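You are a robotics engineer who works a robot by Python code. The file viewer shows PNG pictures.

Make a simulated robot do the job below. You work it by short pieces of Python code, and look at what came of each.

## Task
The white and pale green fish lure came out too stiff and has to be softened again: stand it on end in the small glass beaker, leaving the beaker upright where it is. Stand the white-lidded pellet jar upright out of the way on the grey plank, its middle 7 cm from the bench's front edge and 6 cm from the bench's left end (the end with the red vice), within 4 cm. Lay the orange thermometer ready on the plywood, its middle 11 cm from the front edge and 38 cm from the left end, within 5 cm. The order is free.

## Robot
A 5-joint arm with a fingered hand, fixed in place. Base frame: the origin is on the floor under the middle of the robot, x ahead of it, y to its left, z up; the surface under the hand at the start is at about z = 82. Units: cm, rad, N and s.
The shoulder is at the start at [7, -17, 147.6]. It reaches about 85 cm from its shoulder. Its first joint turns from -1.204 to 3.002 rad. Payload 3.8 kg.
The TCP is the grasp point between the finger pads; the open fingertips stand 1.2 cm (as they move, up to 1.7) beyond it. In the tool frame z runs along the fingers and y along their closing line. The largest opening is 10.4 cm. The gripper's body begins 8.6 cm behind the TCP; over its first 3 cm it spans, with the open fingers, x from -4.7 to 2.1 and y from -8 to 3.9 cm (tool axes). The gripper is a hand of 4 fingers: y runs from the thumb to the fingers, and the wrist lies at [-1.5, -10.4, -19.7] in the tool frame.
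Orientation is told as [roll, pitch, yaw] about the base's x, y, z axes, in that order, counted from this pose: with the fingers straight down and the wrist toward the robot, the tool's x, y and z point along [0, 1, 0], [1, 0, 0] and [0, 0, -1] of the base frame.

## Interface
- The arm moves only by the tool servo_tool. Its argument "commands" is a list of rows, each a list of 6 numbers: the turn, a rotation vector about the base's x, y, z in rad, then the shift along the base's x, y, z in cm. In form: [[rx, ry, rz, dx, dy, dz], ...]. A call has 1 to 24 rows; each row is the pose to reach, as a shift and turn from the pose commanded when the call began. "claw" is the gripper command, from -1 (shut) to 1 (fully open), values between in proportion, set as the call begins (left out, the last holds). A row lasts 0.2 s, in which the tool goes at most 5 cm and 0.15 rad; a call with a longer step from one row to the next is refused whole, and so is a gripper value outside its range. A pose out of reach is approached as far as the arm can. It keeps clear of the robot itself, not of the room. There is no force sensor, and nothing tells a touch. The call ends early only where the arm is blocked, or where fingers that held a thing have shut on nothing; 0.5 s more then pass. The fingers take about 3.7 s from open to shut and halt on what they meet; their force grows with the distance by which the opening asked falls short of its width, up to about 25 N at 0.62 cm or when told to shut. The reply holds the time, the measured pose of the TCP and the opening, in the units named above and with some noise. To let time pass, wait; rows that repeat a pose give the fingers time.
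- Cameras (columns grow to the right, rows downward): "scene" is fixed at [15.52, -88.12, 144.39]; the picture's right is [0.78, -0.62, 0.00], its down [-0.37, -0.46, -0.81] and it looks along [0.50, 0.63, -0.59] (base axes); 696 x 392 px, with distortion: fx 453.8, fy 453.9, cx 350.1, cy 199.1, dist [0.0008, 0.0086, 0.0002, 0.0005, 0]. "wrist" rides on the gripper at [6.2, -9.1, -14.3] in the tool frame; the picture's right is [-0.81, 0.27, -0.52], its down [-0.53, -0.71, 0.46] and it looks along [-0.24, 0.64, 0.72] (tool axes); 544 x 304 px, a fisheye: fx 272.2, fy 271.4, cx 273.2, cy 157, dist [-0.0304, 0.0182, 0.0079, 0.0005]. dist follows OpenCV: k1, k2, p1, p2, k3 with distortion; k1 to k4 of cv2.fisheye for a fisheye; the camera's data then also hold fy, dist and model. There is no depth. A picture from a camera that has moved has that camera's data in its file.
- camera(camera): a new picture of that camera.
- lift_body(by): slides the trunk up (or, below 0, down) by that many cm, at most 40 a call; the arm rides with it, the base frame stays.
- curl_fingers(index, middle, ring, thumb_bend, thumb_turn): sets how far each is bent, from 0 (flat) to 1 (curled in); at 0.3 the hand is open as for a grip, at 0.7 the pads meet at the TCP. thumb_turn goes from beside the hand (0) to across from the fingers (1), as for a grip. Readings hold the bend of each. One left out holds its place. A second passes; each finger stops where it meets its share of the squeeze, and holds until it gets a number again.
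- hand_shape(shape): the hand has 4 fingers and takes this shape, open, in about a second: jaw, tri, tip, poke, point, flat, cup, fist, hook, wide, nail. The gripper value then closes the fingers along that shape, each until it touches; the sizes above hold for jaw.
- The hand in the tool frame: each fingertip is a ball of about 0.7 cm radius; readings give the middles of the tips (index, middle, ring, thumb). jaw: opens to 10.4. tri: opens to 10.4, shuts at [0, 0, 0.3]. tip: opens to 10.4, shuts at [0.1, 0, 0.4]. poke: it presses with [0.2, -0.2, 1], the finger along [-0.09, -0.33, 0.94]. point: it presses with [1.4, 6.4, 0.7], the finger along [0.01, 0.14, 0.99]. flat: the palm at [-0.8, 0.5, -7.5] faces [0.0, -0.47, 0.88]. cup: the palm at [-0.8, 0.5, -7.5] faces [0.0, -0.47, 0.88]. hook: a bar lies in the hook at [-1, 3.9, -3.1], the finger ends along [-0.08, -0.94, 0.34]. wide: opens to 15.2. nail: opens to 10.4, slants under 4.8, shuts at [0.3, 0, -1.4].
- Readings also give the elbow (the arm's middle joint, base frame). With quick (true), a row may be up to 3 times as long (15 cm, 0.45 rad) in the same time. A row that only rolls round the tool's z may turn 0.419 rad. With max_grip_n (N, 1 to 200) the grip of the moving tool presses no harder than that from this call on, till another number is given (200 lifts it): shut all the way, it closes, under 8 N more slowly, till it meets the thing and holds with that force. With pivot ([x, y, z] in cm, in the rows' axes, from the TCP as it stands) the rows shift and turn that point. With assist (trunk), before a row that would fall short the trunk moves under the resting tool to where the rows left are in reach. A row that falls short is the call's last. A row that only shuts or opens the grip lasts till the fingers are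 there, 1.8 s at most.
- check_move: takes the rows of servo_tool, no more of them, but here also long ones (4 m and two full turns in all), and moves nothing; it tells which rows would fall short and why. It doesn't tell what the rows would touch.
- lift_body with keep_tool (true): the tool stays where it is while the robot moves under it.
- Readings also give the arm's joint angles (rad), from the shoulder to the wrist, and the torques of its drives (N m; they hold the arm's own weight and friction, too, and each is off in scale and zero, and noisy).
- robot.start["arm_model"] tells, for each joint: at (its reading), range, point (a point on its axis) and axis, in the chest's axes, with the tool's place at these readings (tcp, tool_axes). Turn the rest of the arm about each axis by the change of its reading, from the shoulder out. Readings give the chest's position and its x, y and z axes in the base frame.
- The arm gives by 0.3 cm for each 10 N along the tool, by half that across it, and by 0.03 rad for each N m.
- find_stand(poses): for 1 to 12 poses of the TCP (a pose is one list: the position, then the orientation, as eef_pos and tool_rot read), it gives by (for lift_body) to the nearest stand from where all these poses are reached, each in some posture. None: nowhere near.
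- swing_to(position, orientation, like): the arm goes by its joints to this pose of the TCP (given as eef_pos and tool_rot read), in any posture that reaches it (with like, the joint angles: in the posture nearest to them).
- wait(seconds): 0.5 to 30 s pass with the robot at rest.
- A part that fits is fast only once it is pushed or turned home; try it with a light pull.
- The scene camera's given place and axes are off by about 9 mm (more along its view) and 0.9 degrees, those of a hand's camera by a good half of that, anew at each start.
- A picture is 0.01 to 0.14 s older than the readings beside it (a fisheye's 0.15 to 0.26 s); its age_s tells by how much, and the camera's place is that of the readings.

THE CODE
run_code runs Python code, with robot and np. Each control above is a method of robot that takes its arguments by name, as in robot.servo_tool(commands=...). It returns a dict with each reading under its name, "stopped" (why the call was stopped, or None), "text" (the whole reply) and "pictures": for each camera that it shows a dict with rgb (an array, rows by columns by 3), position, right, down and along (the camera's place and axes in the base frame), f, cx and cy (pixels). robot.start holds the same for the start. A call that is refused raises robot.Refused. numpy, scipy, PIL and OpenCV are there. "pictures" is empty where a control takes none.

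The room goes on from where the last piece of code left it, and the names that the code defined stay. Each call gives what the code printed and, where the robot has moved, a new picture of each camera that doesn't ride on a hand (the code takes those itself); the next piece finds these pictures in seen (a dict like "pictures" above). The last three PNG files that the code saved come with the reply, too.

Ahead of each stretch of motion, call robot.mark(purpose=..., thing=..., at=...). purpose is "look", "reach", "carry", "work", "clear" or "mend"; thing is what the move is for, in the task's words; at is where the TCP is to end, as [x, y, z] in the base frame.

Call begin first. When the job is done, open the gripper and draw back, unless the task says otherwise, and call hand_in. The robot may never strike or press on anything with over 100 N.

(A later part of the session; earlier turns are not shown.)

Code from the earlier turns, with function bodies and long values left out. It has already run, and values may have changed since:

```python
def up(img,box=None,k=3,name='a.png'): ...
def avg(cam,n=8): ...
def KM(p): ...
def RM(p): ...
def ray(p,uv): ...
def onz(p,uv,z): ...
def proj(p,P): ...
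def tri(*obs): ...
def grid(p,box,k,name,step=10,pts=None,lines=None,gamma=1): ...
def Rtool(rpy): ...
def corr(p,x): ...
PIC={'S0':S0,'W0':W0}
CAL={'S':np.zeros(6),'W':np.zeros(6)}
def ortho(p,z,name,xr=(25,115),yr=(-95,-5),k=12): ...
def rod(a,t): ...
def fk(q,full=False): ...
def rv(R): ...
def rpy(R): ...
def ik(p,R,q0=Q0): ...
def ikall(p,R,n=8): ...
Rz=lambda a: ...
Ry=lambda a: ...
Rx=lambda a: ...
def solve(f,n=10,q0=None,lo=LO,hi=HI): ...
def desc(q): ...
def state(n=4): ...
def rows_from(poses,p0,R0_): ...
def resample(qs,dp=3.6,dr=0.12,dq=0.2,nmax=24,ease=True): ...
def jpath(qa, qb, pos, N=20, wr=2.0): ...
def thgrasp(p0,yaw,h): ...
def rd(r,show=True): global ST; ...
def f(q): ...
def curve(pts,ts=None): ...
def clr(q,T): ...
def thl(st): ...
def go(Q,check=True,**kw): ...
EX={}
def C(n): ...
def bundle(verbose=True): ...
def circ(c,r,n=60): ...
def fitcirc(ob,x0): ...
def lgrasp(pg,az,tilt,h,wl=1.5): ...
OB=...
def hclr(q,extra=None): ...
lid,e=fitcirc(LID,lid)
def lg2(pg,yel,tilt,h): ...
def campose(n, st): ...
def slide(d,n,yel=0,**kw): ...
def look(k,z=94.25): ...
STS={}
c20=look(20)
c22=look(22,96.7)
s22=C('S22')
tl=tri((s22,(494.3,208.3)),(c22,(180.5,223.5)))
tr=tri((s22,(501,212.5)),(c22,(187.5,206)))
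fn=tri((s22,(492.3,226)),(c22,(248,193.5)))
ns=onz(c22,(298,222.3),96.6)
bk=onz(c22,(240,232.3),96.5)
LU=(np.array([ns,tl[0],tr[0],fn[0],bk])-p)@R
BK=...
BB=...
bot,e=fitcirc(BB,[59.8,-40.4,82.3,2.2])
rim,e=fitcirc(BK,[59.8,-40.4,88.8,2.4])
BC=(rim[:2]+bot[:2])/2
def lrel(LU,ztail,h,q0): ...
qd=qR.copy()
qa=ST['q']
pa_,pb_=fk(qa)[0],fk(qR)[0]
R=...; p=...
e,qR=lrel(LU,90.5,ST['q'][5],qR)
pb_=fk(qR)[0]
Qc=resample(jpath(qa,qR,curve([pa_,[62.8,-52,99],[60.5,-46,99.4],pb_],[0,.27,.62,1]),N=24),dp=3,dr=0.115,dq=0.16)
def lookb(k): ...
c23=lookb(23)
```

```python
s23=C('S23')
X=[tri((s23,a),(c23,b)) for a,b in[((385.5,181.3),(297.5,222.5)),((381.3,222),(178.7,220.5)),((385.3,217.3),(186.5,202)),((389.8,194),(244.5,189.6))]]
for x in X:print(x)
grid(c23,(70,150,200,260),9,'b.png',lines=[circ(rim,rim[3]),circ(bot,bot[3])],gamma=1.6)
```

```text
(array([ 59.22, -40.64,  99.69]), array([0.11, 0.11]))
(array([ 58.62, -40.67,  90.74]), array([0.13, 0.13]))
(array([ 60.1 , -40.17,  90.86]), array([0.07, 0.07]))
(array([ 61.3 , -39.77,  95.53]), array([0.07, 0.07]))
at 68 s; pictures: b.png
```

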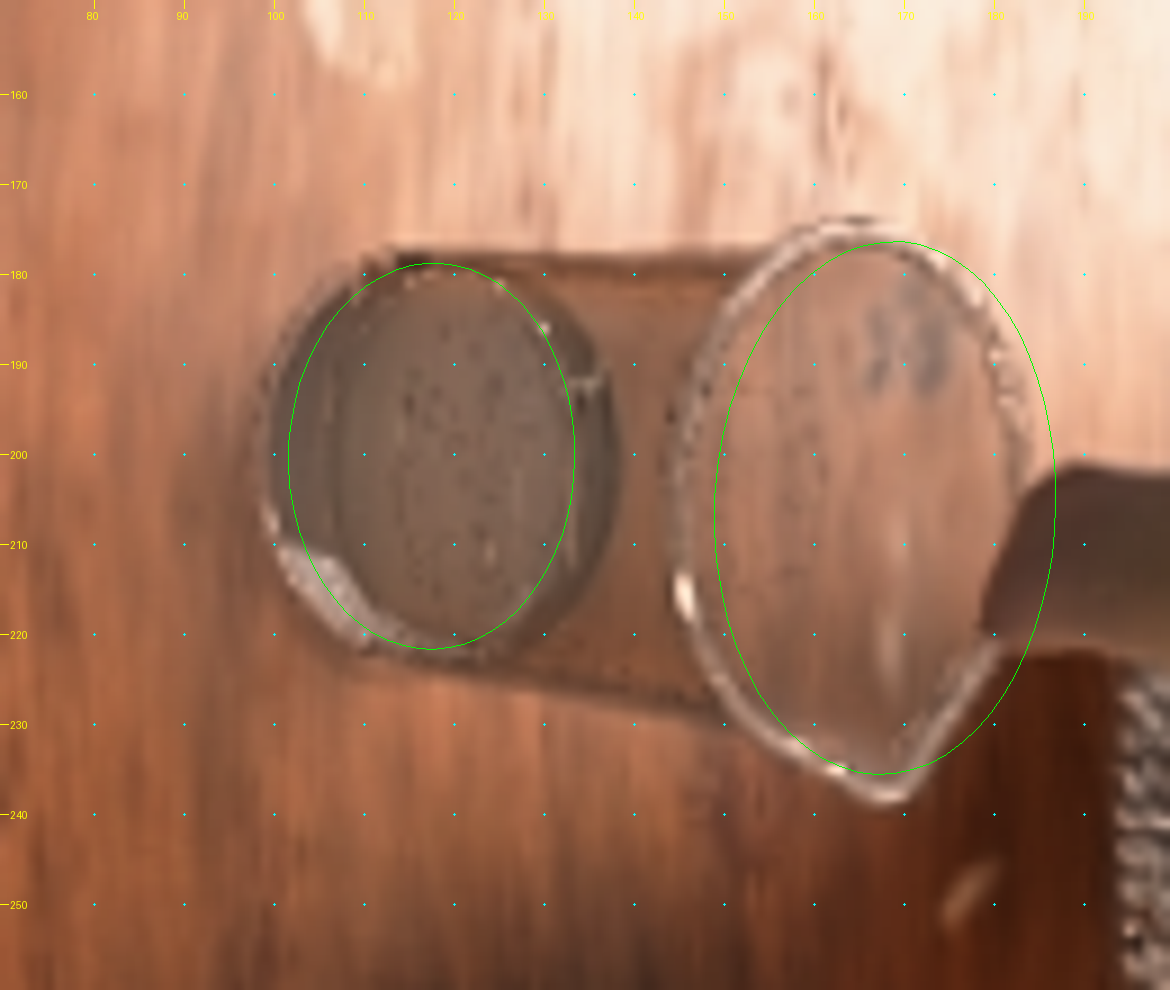

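```python
_C=C
FIX={'W23':c23}
def C(n): return FIX[n] if n in FIX else corr(PIC[n],CAL[n[0]]+EX.get(n,0))
rim2,e=fitcirc({'S0':BK['S0'],'W23':[(145,203),(147,190),(154,179),(164,174.7),(174,178.7),(180.3,188.5),(182.7,200),(145.5,215),(150,226),(157,232)]},rim);print(rim2,e)
for uv in[(140,177.3),(140,227.8)]:
    d=ray(c23,uv)[:2];d/=np.linalg.norm(d);v=rim2[:2]-c23['position'][:2];print('wall',d[0]*v[1]-d[1]*v[0])
# back of the lure: on the plane through nose, tail, fin
Xs=np.array([x[0] for x in X]);cn=Xs.mean(0);nrm=np.linalg.svd(Xs-cn)[2][2];d=ray(c23,(240,230.7));bk=c23['position']+d*((cn-c23['position'])@nrm)/(d@nrm)
Xs=np.vstack([Xs,bk]);print(Xs,np.linalg.norm(Xs[:,:2]-rim2[:2],axis=1),(Xs[3]+Xs[4])/2)
```

```text
[ 59.759 -40.312  88.71    2.427] [-0.7  0.5  0.8  1.2  0.9  0.1 -1.  -0.8 -0.3  0.3  0.2 -0.4 -0.5 -0.4
 -0.4  0.3  0.5  0.1]
wall -2.1381721575689623
wall 2.2879401562778705
[[ 59.22  -40.64   99.69 ]
 [ 58.62  -40.67   90.74 ]
 [ 60.1   -40.17   90.86 ]
 [ 61.3   -39.77   95.53 ]
 [ 58.354 -40.88   95.822]] [0.631 1.194 0.369 1.634 1.516] [ 59.827 -40.325  95.676]
at 68 s; pictures: none, as the robot has not moved
```

```python
p,R=fk(ST['q']);p=(p+ST['p'])/2;LU=(Xs-p)@R;rim=rim2
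rd(robot.lift_body(by=-7.9))
c24=lookb(24)
```

```text
stopped None t 69.2 p [ 59.57 -40.45  90.52] open 0.96 bend [0.66, 0.97, 0.99, 0.65, 1.0] tq [11.54  5.79 -0.69  4.26  0.03  0.79  0.19]
   q[  0.45   0.48   1.85  -1.42  -0.41 115.12] p[ 59.5 -40.5  90.6] yaw 10 yel 4 xel -42 z[ 0.17 -0.66 -0.74] elbow[ 23. -33.  89.] fkerr [-0.11 -0.03  0.07] [-0.001 -0.     0.001]
   tips [[0.11, 1.06, 0.32], [-0.86, -0.46, -5.23], [-2.58, -0.67, -6.14], [-0.05, -1.5, 0.23]] 
   world [[60.66, -40.4, 90.28], [58.32, -37.73, 94.92], [58.1, -38.43, 96.73], [58.14, -40.89, 90.28]]
[[ 59.25 -40.58  91.99]
 [ 58.67 -40.62  83.04]
 [ 60.15 -40.12  83.16]
 [ 61.34 -39.71  87.83]
 [ 58.39 -40.82  88.12]]
at 69 s; pictures: scene, b.png, a.png
```

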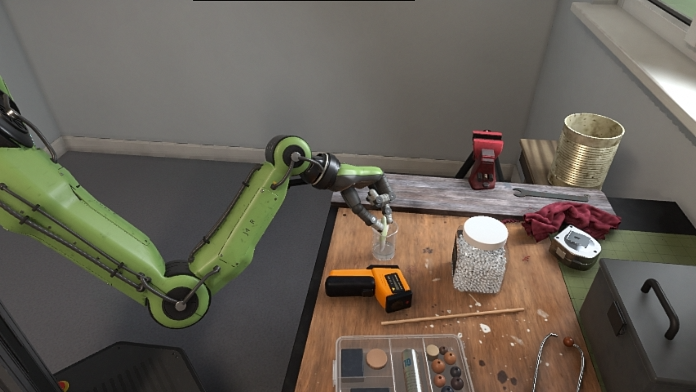

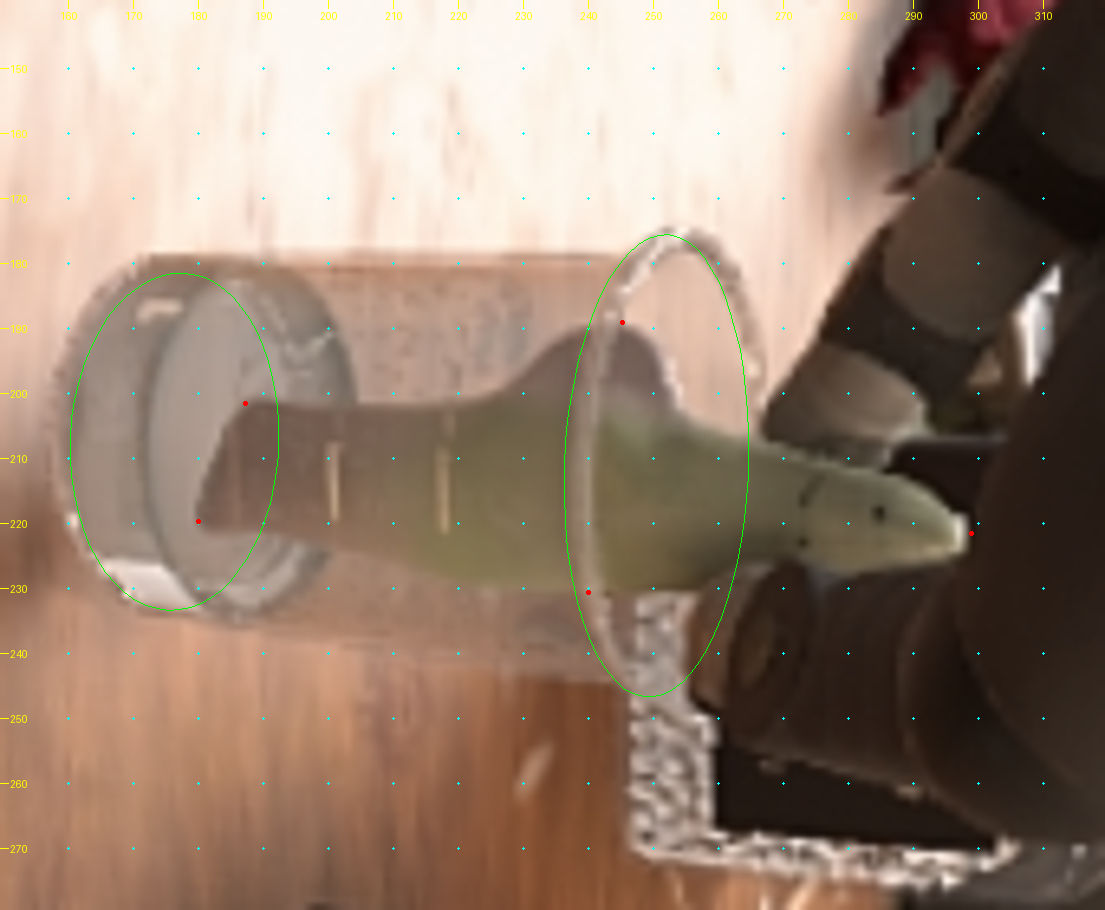

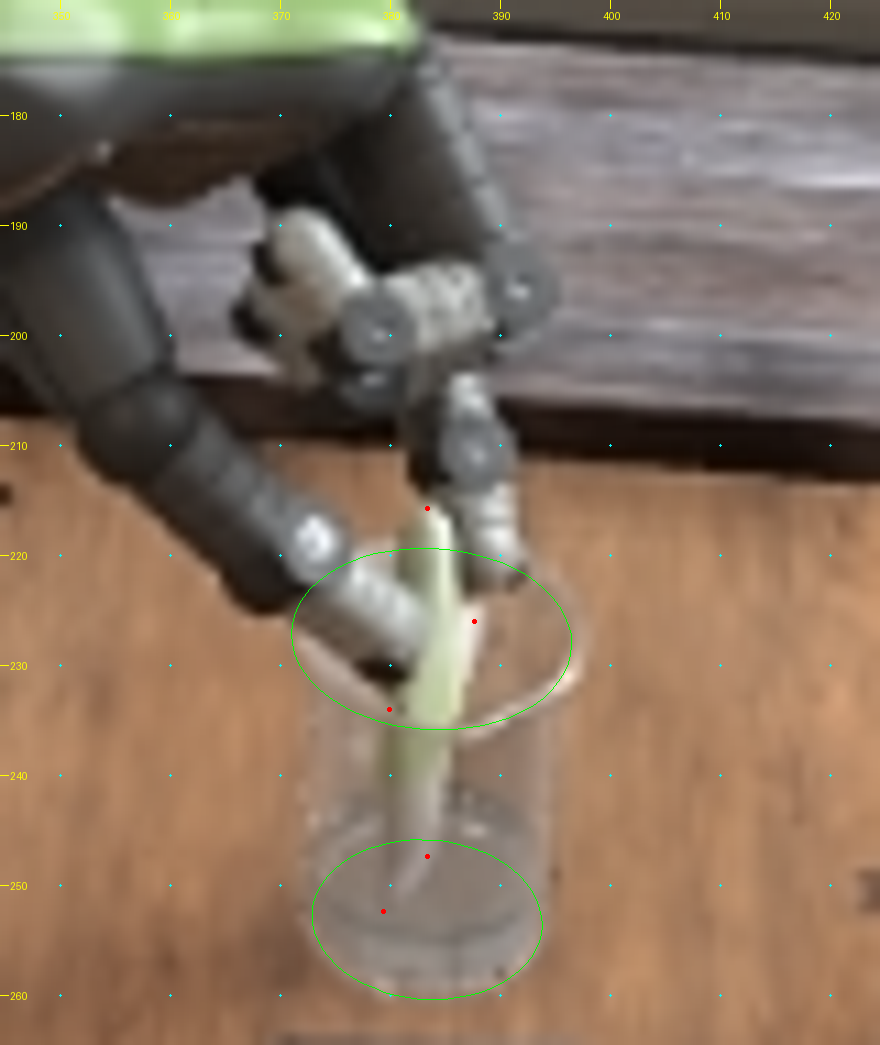

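```python
robot.mark(purpose='clear',thing='white and pale green fish lure',at=[59.5,-40.5,98.5])
rd(robot.servo_tool(commands=[[0]*6],claw=-0.25,max_grip_n=25))
c25=lookb(25)
import shutil;shutil.copy('b.png','c.png')
rd(robot.lift_body(by=8))
PIC['W26']=avg('wrist',12);PIC['S26']=avg('scene',12);STS[26]=ST;c26=campose('W26',ST)
grid(c26,(80,140,320,304),5.5,'b.png',lines=[circ(rim,rim[3]),circ(bot,bot[3])]);grid(C('S26'),(350,170,520,305),8,'a.png',lines=[circ(bot,bot[3])])
```

```text
stopped None t 70.8 p [ 59.54 -40.4   90.54] open 3.71 bend [0.54, 0.93, 0.95, 0.56, 1.0] tq [11.63  5.78 -0.51  4.54  0.05  0.7   0.11]
   q[  0.44   0.48   1.85  -1.42  -0.41 115.12] p[ 59.4 -40.5  90.4] yaw 10 yel 4 xel -42 z[ 0.17 -0.66 -0.74] elbow[ 23. -33.  89.] fkerr [-0.1 -0.1 -0.1] [ 0.     0.001 -0.   ]
   tips [[0.01, 2.74, 0.44], [-0.91, -0.32, -4.76], [-2.53, -0.69, -5.59], [0.03, -2.8, 0.22]] 
   world [[62.31, -40.21, 90.4], [58.51, -38.0, 94.63], [58.13, -38.71, 96.31], [56.82, -41.0, 90.16]]
[[ 59.23 -40.56  91.93]
 [ 58.63 -40.59  82.98]
 [ 60.11 -40.09  83.1 ]
 [ 61.31 -39.69  87.77]
 [ 58.37 -40.8   88.06]]
stopped None t 72.3 p [ 59.52 -40.46  98.33] open 3.71 bend [0.54, 0.93, 0.95, 0.56, 1.0] tq [12.33  5.47 -0.9   4.97  0.06  0.61  0.1 ]
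   q[  0.44   0.48   1.85  -1.42  -0.41 123.16] p[ 59.4 -40.5  98.4] yaw 10 yel 4 xel -42 z[ 0.16 -0.66 -0.74] elbow[ 22. -33.  97.] fkerr [-0.16 -0.04  0.08] [ 0.002 -0.001  0.   ]
   tips [[0.01, 2.74, 0.44], [-0.91, -0.32, -4.76], [-2.53, -0.69, -5.59], [0.03, -2.8, 0.22]] 
   world [[62.29, -40.28, 98.18], [58.5, -38.05, 102.42], [58.13, -38.76, 104.1], [56.8, -41.06, 97.96]]
at 72 s; pictures: scene, c.png, b.png, a.png
```

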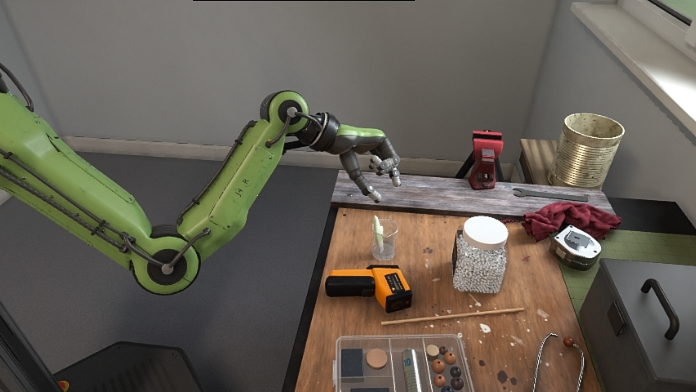

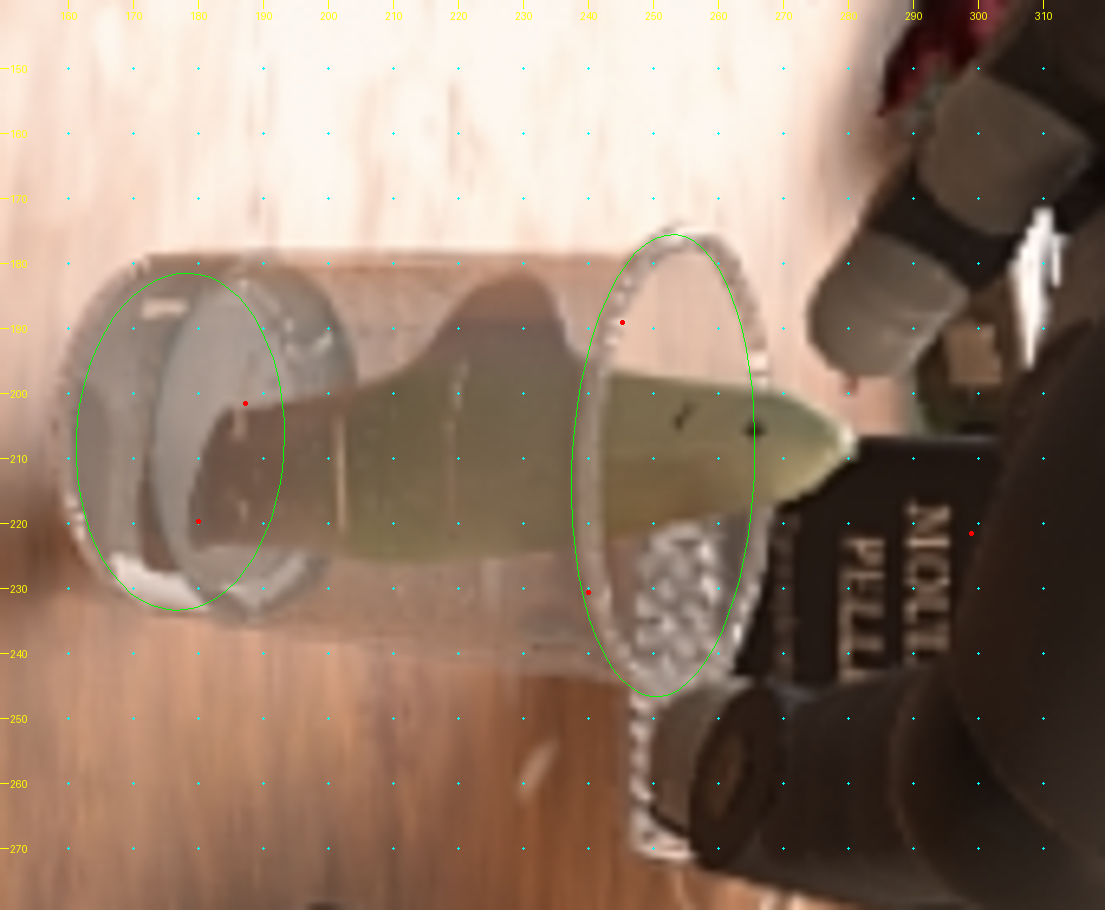

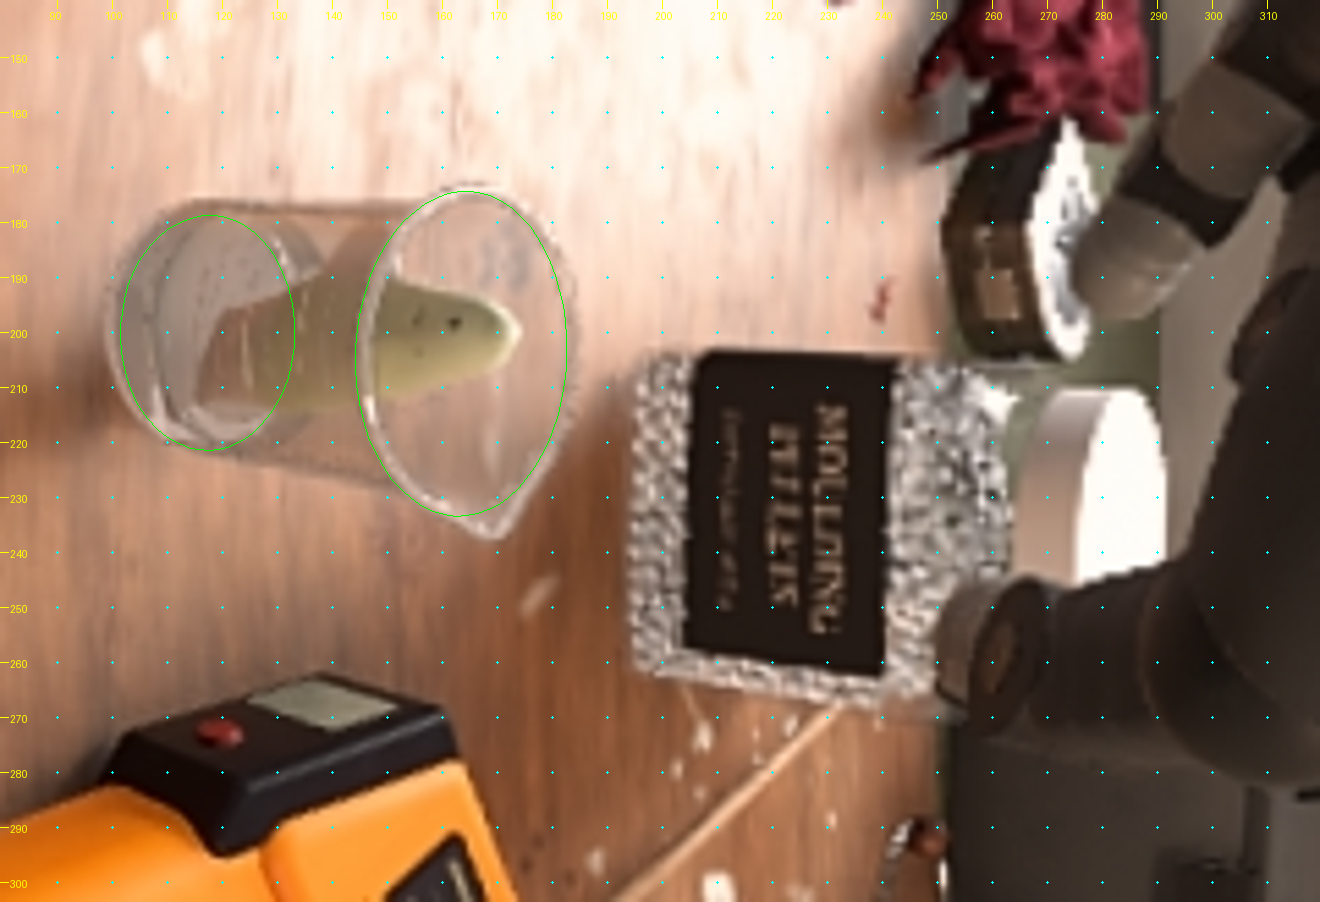

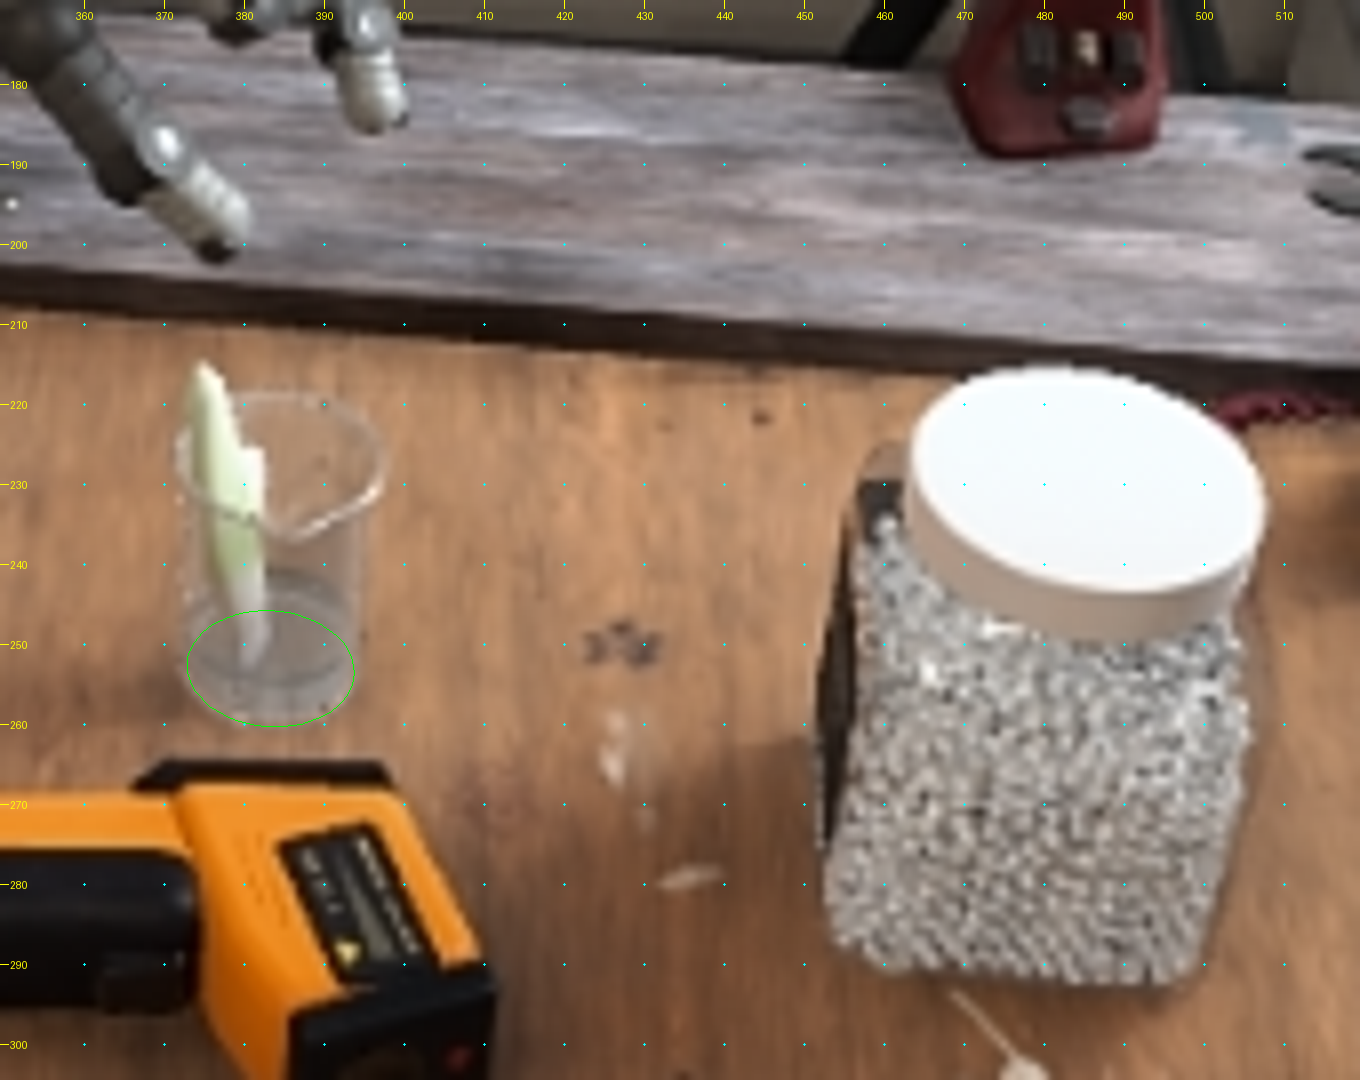

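```python
FIX['W26']=c26;FIX['W20']=c20
lid2,e=fitcirc({'S26':[(463.2,226),(467,219),(480,215.2),(492,217.3),(502,223),(507.7,232.5),(504,240),(491,243.6),(478,240.7),(468,234.5)],'W26':[(284,210.3),(291.5,232),(290,219),(275,236),(277,220)],'W20':[(229,179.3),(255,188),(265,204),(197,190),(210,264.3),(240,256),(190,260)]},lid);print(lid2,e)
def sq(c,w,yaw,z,rc=1.0):
    pts=[]
    for k in range(4):
        for a in np.linspace(0,90,6): pts.append(Rz(yaw+90*k)@(np.array([w-rc,w-rc,0])+rc*Rz(a)[:,0]))
    pts.append(pts[0]);return np.array(pts)+[c[0],c[1],z]
print([onz(c26,uv,82.1).round(2) for uv in[(194,210),(193.5,257)]],[onz(C('S26'),uv,82.1).round(2) for uv in[(460,291.5),(494,293.5)]])
Ls=[sq(lid2,4.15,-45,z) for z in(82.2,90.5)]+[circ(lid2,lid2[3]),circ(lid2-[0,0,1.7,0],lid2[3])]
grid(c26,(180,190,300,290),9,'b.png',lines=Ls);grid(C('S26'),(440,205,525,300),10,'a.png',lines=Ls);grid(c20,(160,160,330,304),6,'c.png',lines=Ls)
```

```text
[ 69.431 -55.644  93.646   3.721] [ 0.2  0.1  0.1 -0.  -0.2  0.1  0.4  0.2 -0.4 -0.5 -1.2  0.4 -0.2  0.2
  0.8  0.5 -0.1 -0.6 -0.  -0.1  0.5  0.1]
[array([ 68.72, -50.64,  82.1 ]), array([ 64.08, -55.34,  82.1 ])] [array([ 64.22, -56.65,  82.1 ]), array([ 68.71, -60.74,  82.1 ])]
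at 72 s; pictures: b.png, a.png, c.png
```

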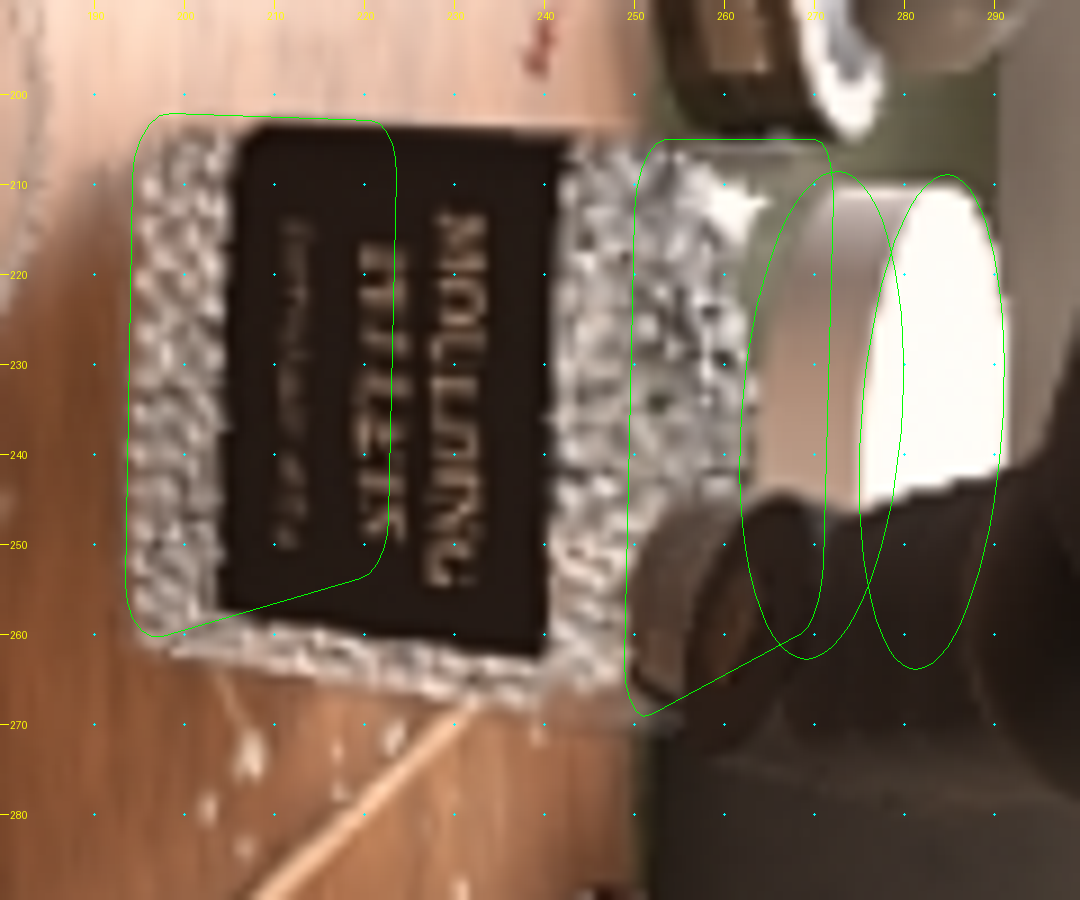

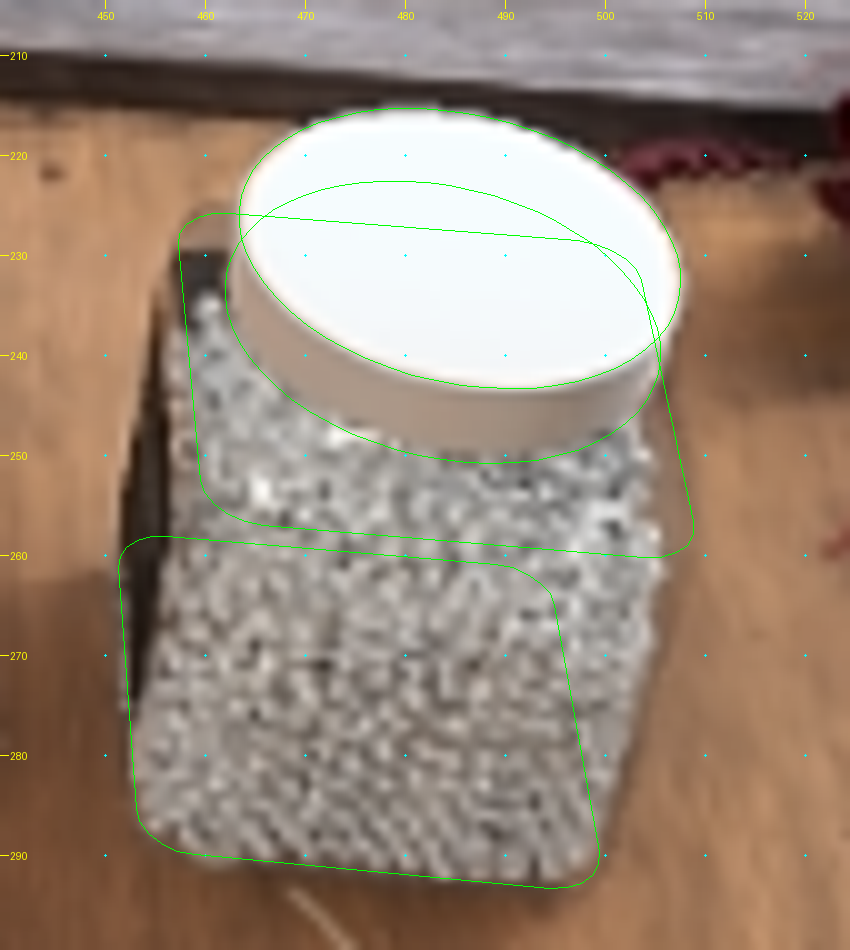

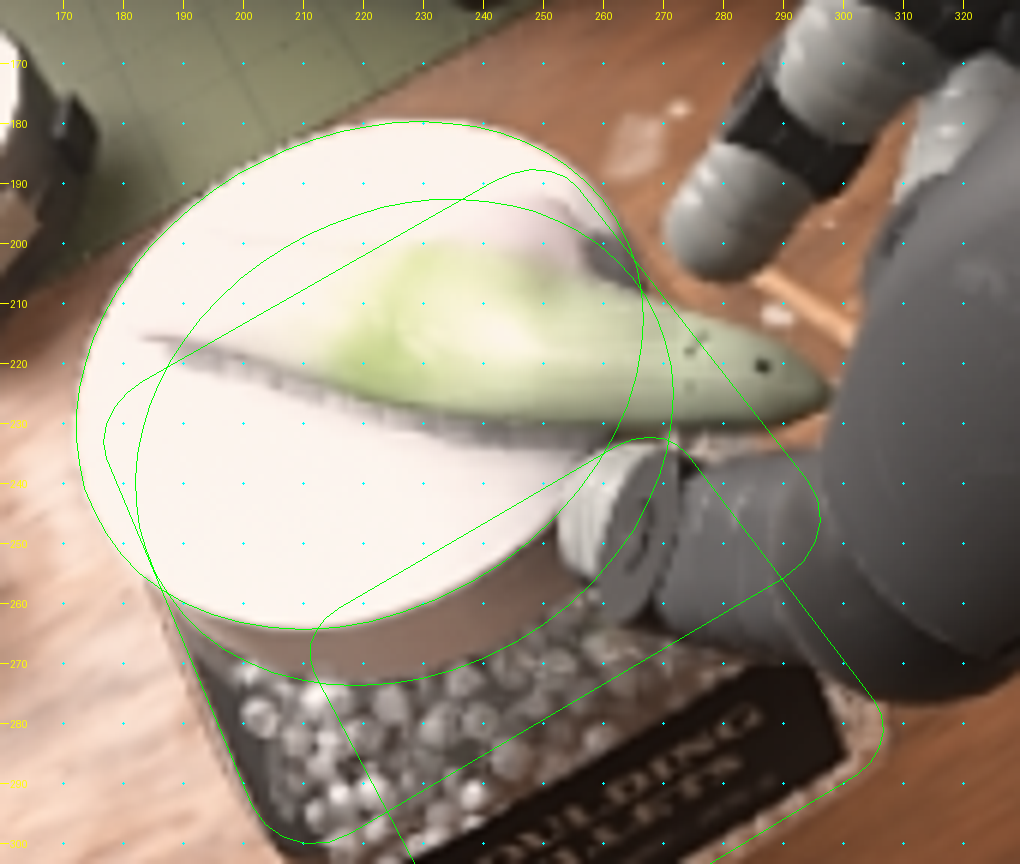

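```python
JC=lid2[:2];OB['jar']=(JC,5.5,90.6);OB['lid']=(JC,3.75,93.8);OB['beaker']=([59.8,-40.35],2.8,91.6)
def jgrasp(h,w=30):
    yd=Rz(-45)[:,1]
    def f(q):
        p,R=fk(q); return np.r_[30*(p+R@[-0.45,0,0]-np.r_[JC,89.9]),w*(R[:,2]-[0,0,-1]),40*R[:,1]@yd,10*(q[5]-h),3*(q[2]-0.45)]
    return solve(f,1,np.array([1.2,.56,.45,-1.1,.3,h]))[0][1]
for h in(109,112,115):print(desc(jgrasp(h)))
qJ=jgrasp(112.5)
qa=ST['q'];qb=qJ.copy();qb[5]=qa[5];pa_,pb_=fk(qa)[0],fk(qb)[0]
Qc=resample(jpath(qa,qb,curve([pa_,(pa_+pb_)/2+[0,0,0.5],pb_]),N=20),dp=3.2,dr=0.125,dq=0.16)
OPEN=np.array([[.6,6,.3,.8],[-2.8,6,0,.8],[0,-6,.2,.9]])
for q in Qc: print(desc(q),hclr(q,OPEN))
print(robot.check_move(commands=rows_from([fk(q) for q in Qc],*fk(qa)))['text'])
```

```text
q[  1.34   0.56   0.44  -1.13   0.28 109.  ] p[ 69.7 -55.3  89.9] yaw -44 yel 2 xel 3 z[ 0.06  0.01 -1.  ] elbow[ 36. -35. 105.]
q[  1.31   0.56   0.4   -1.07   0.29 112.  ] p[ 69.7 -55.3  89.9] yaw -44 yel 2 xel 3 z[ 0.06  0.01 -1.  ] elbow[ 36. -35. 107.]
q[  1.27   0.55   0.35  -0.99   0.31 115.  ] p[ 69.7 -55.3  89.9] yaw -44 yel 2 xel 2 z[ 0.06  0.   -1.  ] elbow[ 35. -35. 109.]
q[  0.47   0.49   1.82  -1.43  -0.38 123.16] p[ 59.7 -41.   98.6] yaw 8 yel 4 xel -41 z[ 0.14 -0.64 -0.75] elbow[ 23. -33.  98.] beaker 5.6(1) jar 12.4(12) lid 11.5(12) th1 11.4(13) th2 11.2(13) bench 14.1
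q[  0.52   0.49   1.76  -1.44  -0.33 123.16] p[ 60.4 -42.   98.8] yaw 4 yel 5 xel -38 z[ 0.11 -0.61 -0.78] elbow[ 24. -33.  99.] beaker 5.8(1) jar 11.4(11) lid 10.3(12) th1 11.8(13) th2 11.3(13) bench 14.3
q[  0.59   0.5    1.66  -1.46  -0.25 123.16] p[ 61.5 -43.5  99.2] yaw -2 yel 5 xel -34 z[ 0.06 -0.56 -0.83] elbow[ 26. -33. 100.] beaker 6.2(1) jar 10.2(11) lid 8.9(12) th1 12.4(13) th2 11.6(13) bench 14.6
q[  0.66   0.5    1.55  -1.47  -0.18 123.16] p[ 62.5 -45.   99.5] yaw -8 yel 5 xel -30 z[ 0.01 -0.5  -0.87] elbow[ 28. -33. 101.] beaker 6.6(1) jar 9.3(11) lid 7.8(12) th1 13.1(13) th2 11.9(13) bench 14.9
q[  0.73   0.51   1.44  -1.47  -0.11 123.16] p[ 63.5 -46.4  99.8] yaw -13 yel 5 xel -25 z[-0.03 -0.43 -0.9 ] elbow[ 29. -33. 103.] beaker 7.0(13) jar 8.8(11) lid 6.7(11) th1 14.0(13) th2 12.2(13) bench 15.2
q[  0.81   0.51   1.31  -1.45  -0.04 123.16] p[ 64.5 -47.9 100. ] yaw -19 yel 4 xel -21 z[-0.05 -0.36 -0.93] elbow[ 30. -34. 105.] beaker 7.4(13) jar 8.5(0) lid 5.8(11) th1 14.9(13) th2 12.5(13) bench 15.5
q[  0.9    0.52   1.16  -1.43   0.03 123.16] p[ 65.6 -49.4 100.2] yaw -24 yel 3 xel -17 z[-0.07 -0.29 -0.96] elbow[ 32. -34. 107.] beaker 8.0(13) jar 8.6(0) lid 5.5(0) th1 15.9(13) th2 12.9(13) bench 15.7
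q[  0.98   0.52   1.01  -1.39   0.09 123.16] p[ 66.5 -50.7 100.3] yaw -29 yel 2 xel -13 z[-0.07 -0.21 -0.97] elbow[ 33. -34. 109.] beaker 8.7(13) jar 8.7(0) lid 5.5(0) th1 17.0(13) th2 13.4(13) bench 16.0
q[  1.06   0.53   0.86  -1.33   0.15 123.16] p[ 67.4 -52.  100.4] yaw -34 yel 2 xel -9 z[-0.06 -0.14 -0.99] elbow[ 34. -34. 112.] beaker 9.4(13) jar 8.7(0) lid 5.5(0) th1 18.0(13) th2 13.8(13) bench 16.1
q[  1.14   0.54   0.7   -1.26   0.2  123.16] p[ 68.2 -53.2 100.5] yaw -37 yel 1 xel -5 z[-0.04 -0.08 -1.  ] elbow[ 35. -34. 114.] beaker 10.2(13) jar 8.6(1) lid 5.6(0) th1 19.0(13) th2 14.3(13) bench 16.2
q[  1.22   0.54   0.55  -1.17   0.25 123.16] p[ 69.  -54.3 100.5] yaw -41 yel 1 xel -2 z[ 0.   -0.04 -1.  ] elbow[ 35. -35. 116.] beaker 11.0(13) jar 8.7(1) lid 5.5(1) th1 19.9(13) th2 14.8(13) bench 16.3
q[  1.27   0.55   0.44  -1.1    0.28 123.16] p[ 69.5 -55.  100.6] yaw -43 yel 2 xel 1 z[ 0.04 -0.01 -1.  ] elbow[ 35. -35. 118.] beaker 11.5(13) jar 8.7(1) lid 5.5(1) th1 20.5(13) th2 15.1(13) bench 16.3
q[  1.3    0.55   0.39  -1.06   0.3  123.16] p[ 69.7 -55.3 100.6] yaw -44 yel 2 xel 3 z[ 0.06  0.01 -1.  ] elbow[ 36. -35. 118.] beaker 11.8(13) jar 8.7(1) lid 5.5(1) th1 20.8(13) th2 15.2(13) bench 16.3
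every row is in reach
fingertips at the last pose, as now bent (base frame): [[71.8, -57.2, 100.3], [68.6, -55.7, 105.3], [67.3, -56.7, 106.1], [67.8, -53.4, 100.2]]
at 72 s; pictures: scene
```

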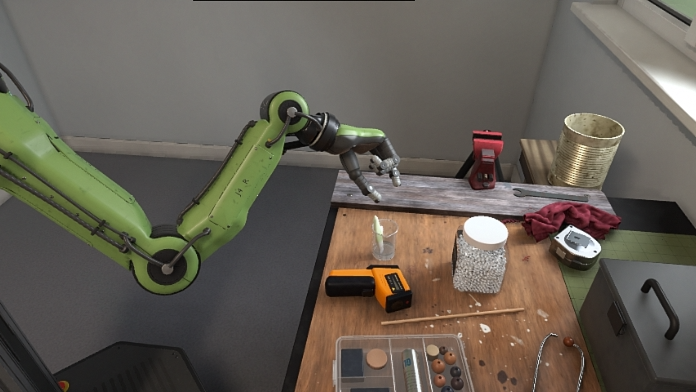

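```python
robot.mark(purpose='reach',thing='white-lidded pellet jar',at=[69.7,-55.3,89.9])
rd(robot.hand_shape(shape='jaw'))
go(Qc,claw=1)
def lookj(k,Ls=Ls):
    PIC['W%d'%k]=avg('wrist',8);PIC['S%d'%k]=avg('scene',8);STS[k]=ST
    c=campose('W%d'%k,ST)
    grid(c,(120,100,400,304),4.5,'b.png',step=20,pts=ST['tw'],lines=Ls);uv=proj(C('S0'),ST['p'])[0].astype(int)
    grid(C('S%d'%k),(uv[0]-70,uv[1]-60,uv[0]+70,uv[1]+80),7,'a.png',pts=ST['tw'],lines=Ls)
    return c
lookj(27);print((np.r_[JC,ST['p'][2]]-ST['p'])@ST['R'])
```

```text
stopped None t 73.2 p [ 59.54 -40.48  98.38] open 9.97 bend [0.32, 0.35, 0.36, 0.3, 0.97] tq [11.88  5.36 -0.54  4.48  0.05  0.8   0.13]
   q[  0.44   0.48   1.85  -1.42  -0.41 123.16] p[ 59.4 -40.5  98.4] yaw 10 yel 4 xel -42 z[ 0.17 -0.66 -0.74] elbow[ 23. -33.  97.] fkerr [-0.15  0.01  0.07] [ 0.002 -0.001 -0.   ]
   tips [[0.58, 5.45, 0.35], [-0.96, 5.3, 0.47], [-2.71, 5.08, 0.2], [-0.09, -5.92, 0.16]] 
   world [[64.91, -39.35, 98.1], [64.91, -40.58, 99.04], [64.79, -41.73, 100.4], [53.76, -41.67, 97.93]]
stopped None t 77.1 p [ 69.79 -55.49 100.67] open 10.28 bend [0.32, 0.3, 0.3, 0.33, 0.97] tq [18.31  2.62 -0.62  5.54  0.05  0.59  0.08]
   q[  1.31   0.56   0.38  -1.06   0.3  123.16] p[ 69.7 -55.5 100.7] yaw -44 yel 2 xel 3 z[ 0.06  0.01 -1.  ] elbow[ 36. -35. 118.] fkerr [-0.1   0.04  0.02] [-0.001 -0.    -0.001]
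   tips [[0.6, 5.44, 0.34], [-1.12, 5.89, 0.43], [-2.72, 5.94, -0.02], [0.03, -5.99, 0.21]] 
   world [[74.12, -58.85, 100.55], [73.25, -60.4, 100.39], [72.15, -61.58, 100.77], [65.53, -51.29, 100.25]]
  aim q[  1.3    0.55   0.39  -1.06   0.3  123.16] p[ 69.7 -55.3 100.6] yaw -44 yel 2 xel 3 z[ 0.06  0.01 -1.  ] elbow[ 36. -35. 118.]
[-0.36  -0.15  -0.022]
at 77 s; pictures: scene, b.png, a.png
```

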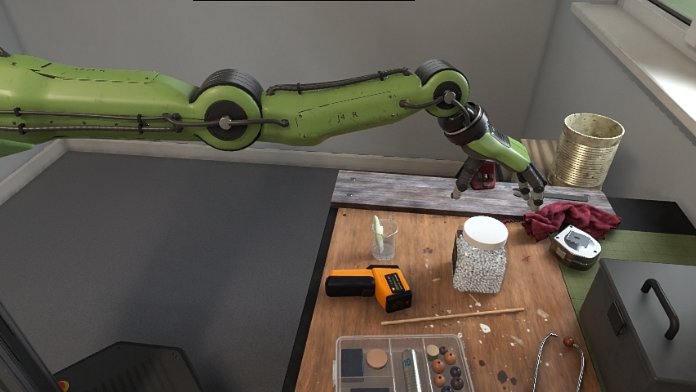

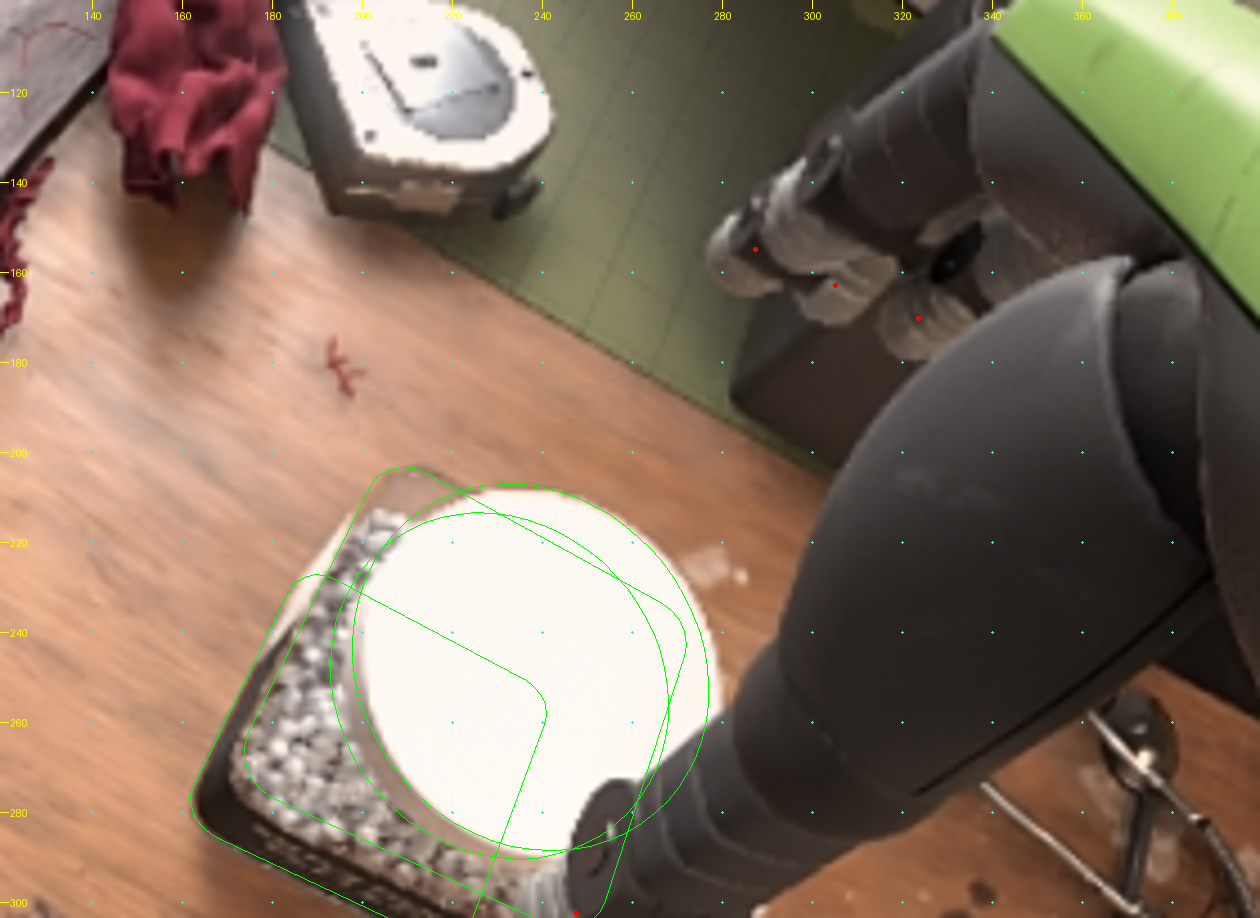

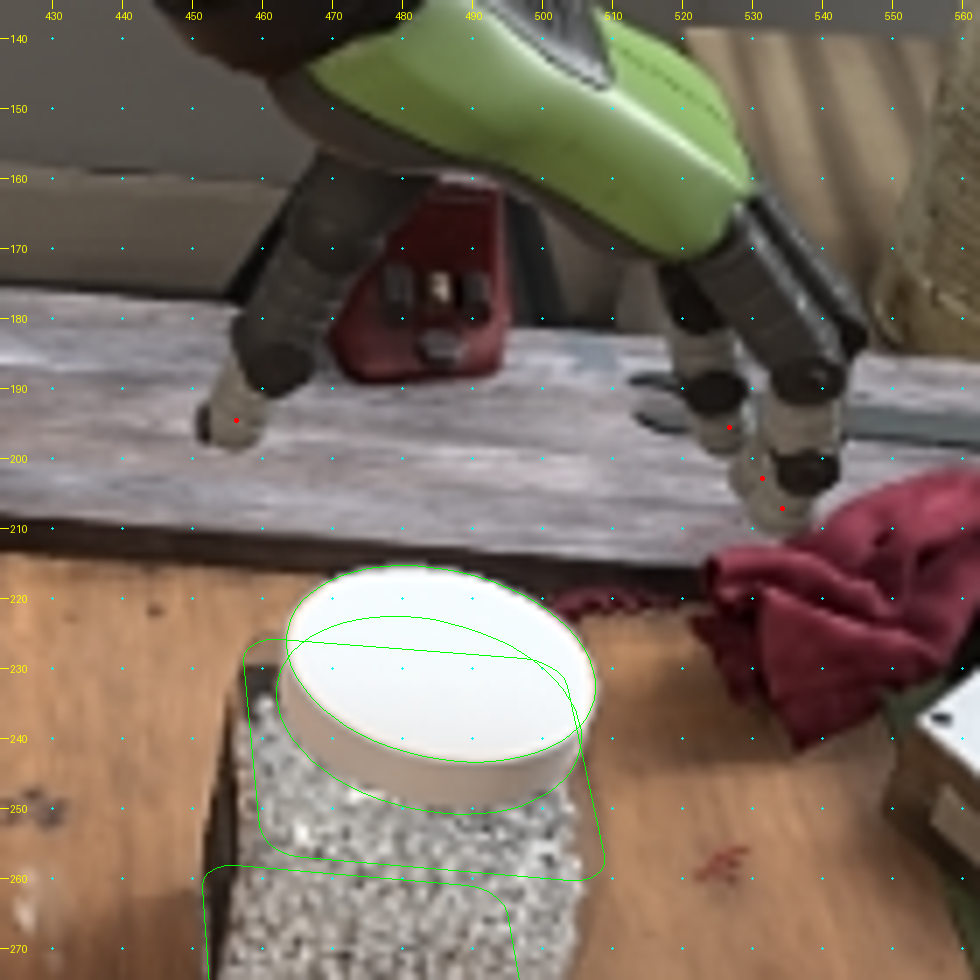

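```python
s=C('S27')
def toolpt(uv,x):
    d=ray(s,uv)@ST['R'];o=(s['position']-ST['p'])@ST['R'];return (o+d*(x-o[0])/d[0]).round(2)
for uv in[(456,194.5),(460,195),(467.5,186),(467.5,182),(471,175),(476.5,169),(477,165),(482,160)]:print('thumb',toolpt(uv,0),toolpt(uv,0.6))
for uv in[(523,196),(518,186),(517,178)]:print('index',toolpt(uv,0.6))
for uv in[(533,196),(532,188),(521,173)]:print('ring',toolpt(uv,-3))
```

```text
thumb [ 0.   -6.04  0.17] [ 0.6  -5.95  0.65]
thumb [ 0.   -5.38  0.24] [ 0.6  -5.28  0.72]
thumb [-0.   -4.39 -1.7 ] [ 0.6  -4.28 -1.24]
thumb [-0.   -4.49 -2.51] [ 0.6  -4.38 -2.06]
thumb [ 0.   -4.11 -3.94] [ 0.6 -4.  -3.5]
thumb [ 0.   -3.41 -5.15] [ 0.6  -3.29 -4.72]
thumb [ 0.   -3.43 -5.92] [ 0.6  -3.32 -5.5 ]
thumb [ 0.   -2.8  -6.89] [ 0.6  -2.68 -6.48]
index [0.6  4.88 0.45]
index [ 0.6   3.7  -1.59]
index [ 0.6   3.25 -3.19]
ring [-3.    5.18 -2.48]
ring [-3.    4.72 -4.03]
ring [-3.    2.57 -6.78]
at 77 s; pictures: none, as the robot has not moved
```

```python
robot.mark(purpose='reach',thing='white-lidded pellet jar',at=[69.7,-55.5,93.15])
rd(robot.lift_body(by=-7.6))
rd(robot.servo_tool(commands=[[0]*6],claw=-1,max_grip_n=22))
STj=ST
lookj(28)
```

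```text
stopped None t 78.6 p [ 69.81 -55.38  93.14] open 10.28 bend [0.32, 0.3, 0.3, 0.33, 0.97] tq [16.78  2.24 -0.79  6.04  0.03  0.7   0.13]
   q[  1.31   0.56   0.38  -1.06   0.3  115.5 ] p[ 69.7 -55.5  93.1] yaw -44 yel 2 xel 3 z[ 0.06  0.01 -1.  ] elbow[ 36. -35. 111.] fkerr [-0.1  -0.07 -0.04] [ 0.001  0.001 -0.002]
   tips [[0.6, 5.44, 0.34], [-1.12, 5.89, 0.43], [-2.72, 5.94, -0.02], [0.03, -5.99, 0.21]] 
   world [[74.15, -58.74, 93.04], [73.28, -60.28, 92.88], [72.18, -61.47, 93.26], [65.55, -51.19, 92.7]]
stopped None t 81.1 p [ 69.78 -55.41  92.99] open 6.56 bend [0.47, 0.45, 0.5, 0.44, 0.99] tq [18.22  2.47 -0.66  5.92  0.07  0.7   0.08]
   q[  1.31   0.56   0.38  -1.06   0.3  115.5 ] p[ 69.8 -55.3  93. ] yaw -44 yel 2 xel 3 z[ 0.06  0.01 -1.  ] elbow[ 36. -35. 111.] fkerr [-0.03  0.1   0.01] [0.    0.001 0.001]
   tips [[0.58, 3.68, 0.4], [-1.19, 3.94, 0.35], [-2.79, 3.37, 0.05], [0.08, -4.15, 0.29]] 
   world [[72.84, -57.56, 92.75], [71.79, -59.01, 92.72], [70.26, -59.76, 92.92], [66.88, -52.46, 92.56]]
at 81 s; pictures: scene, b.png, a.png
```

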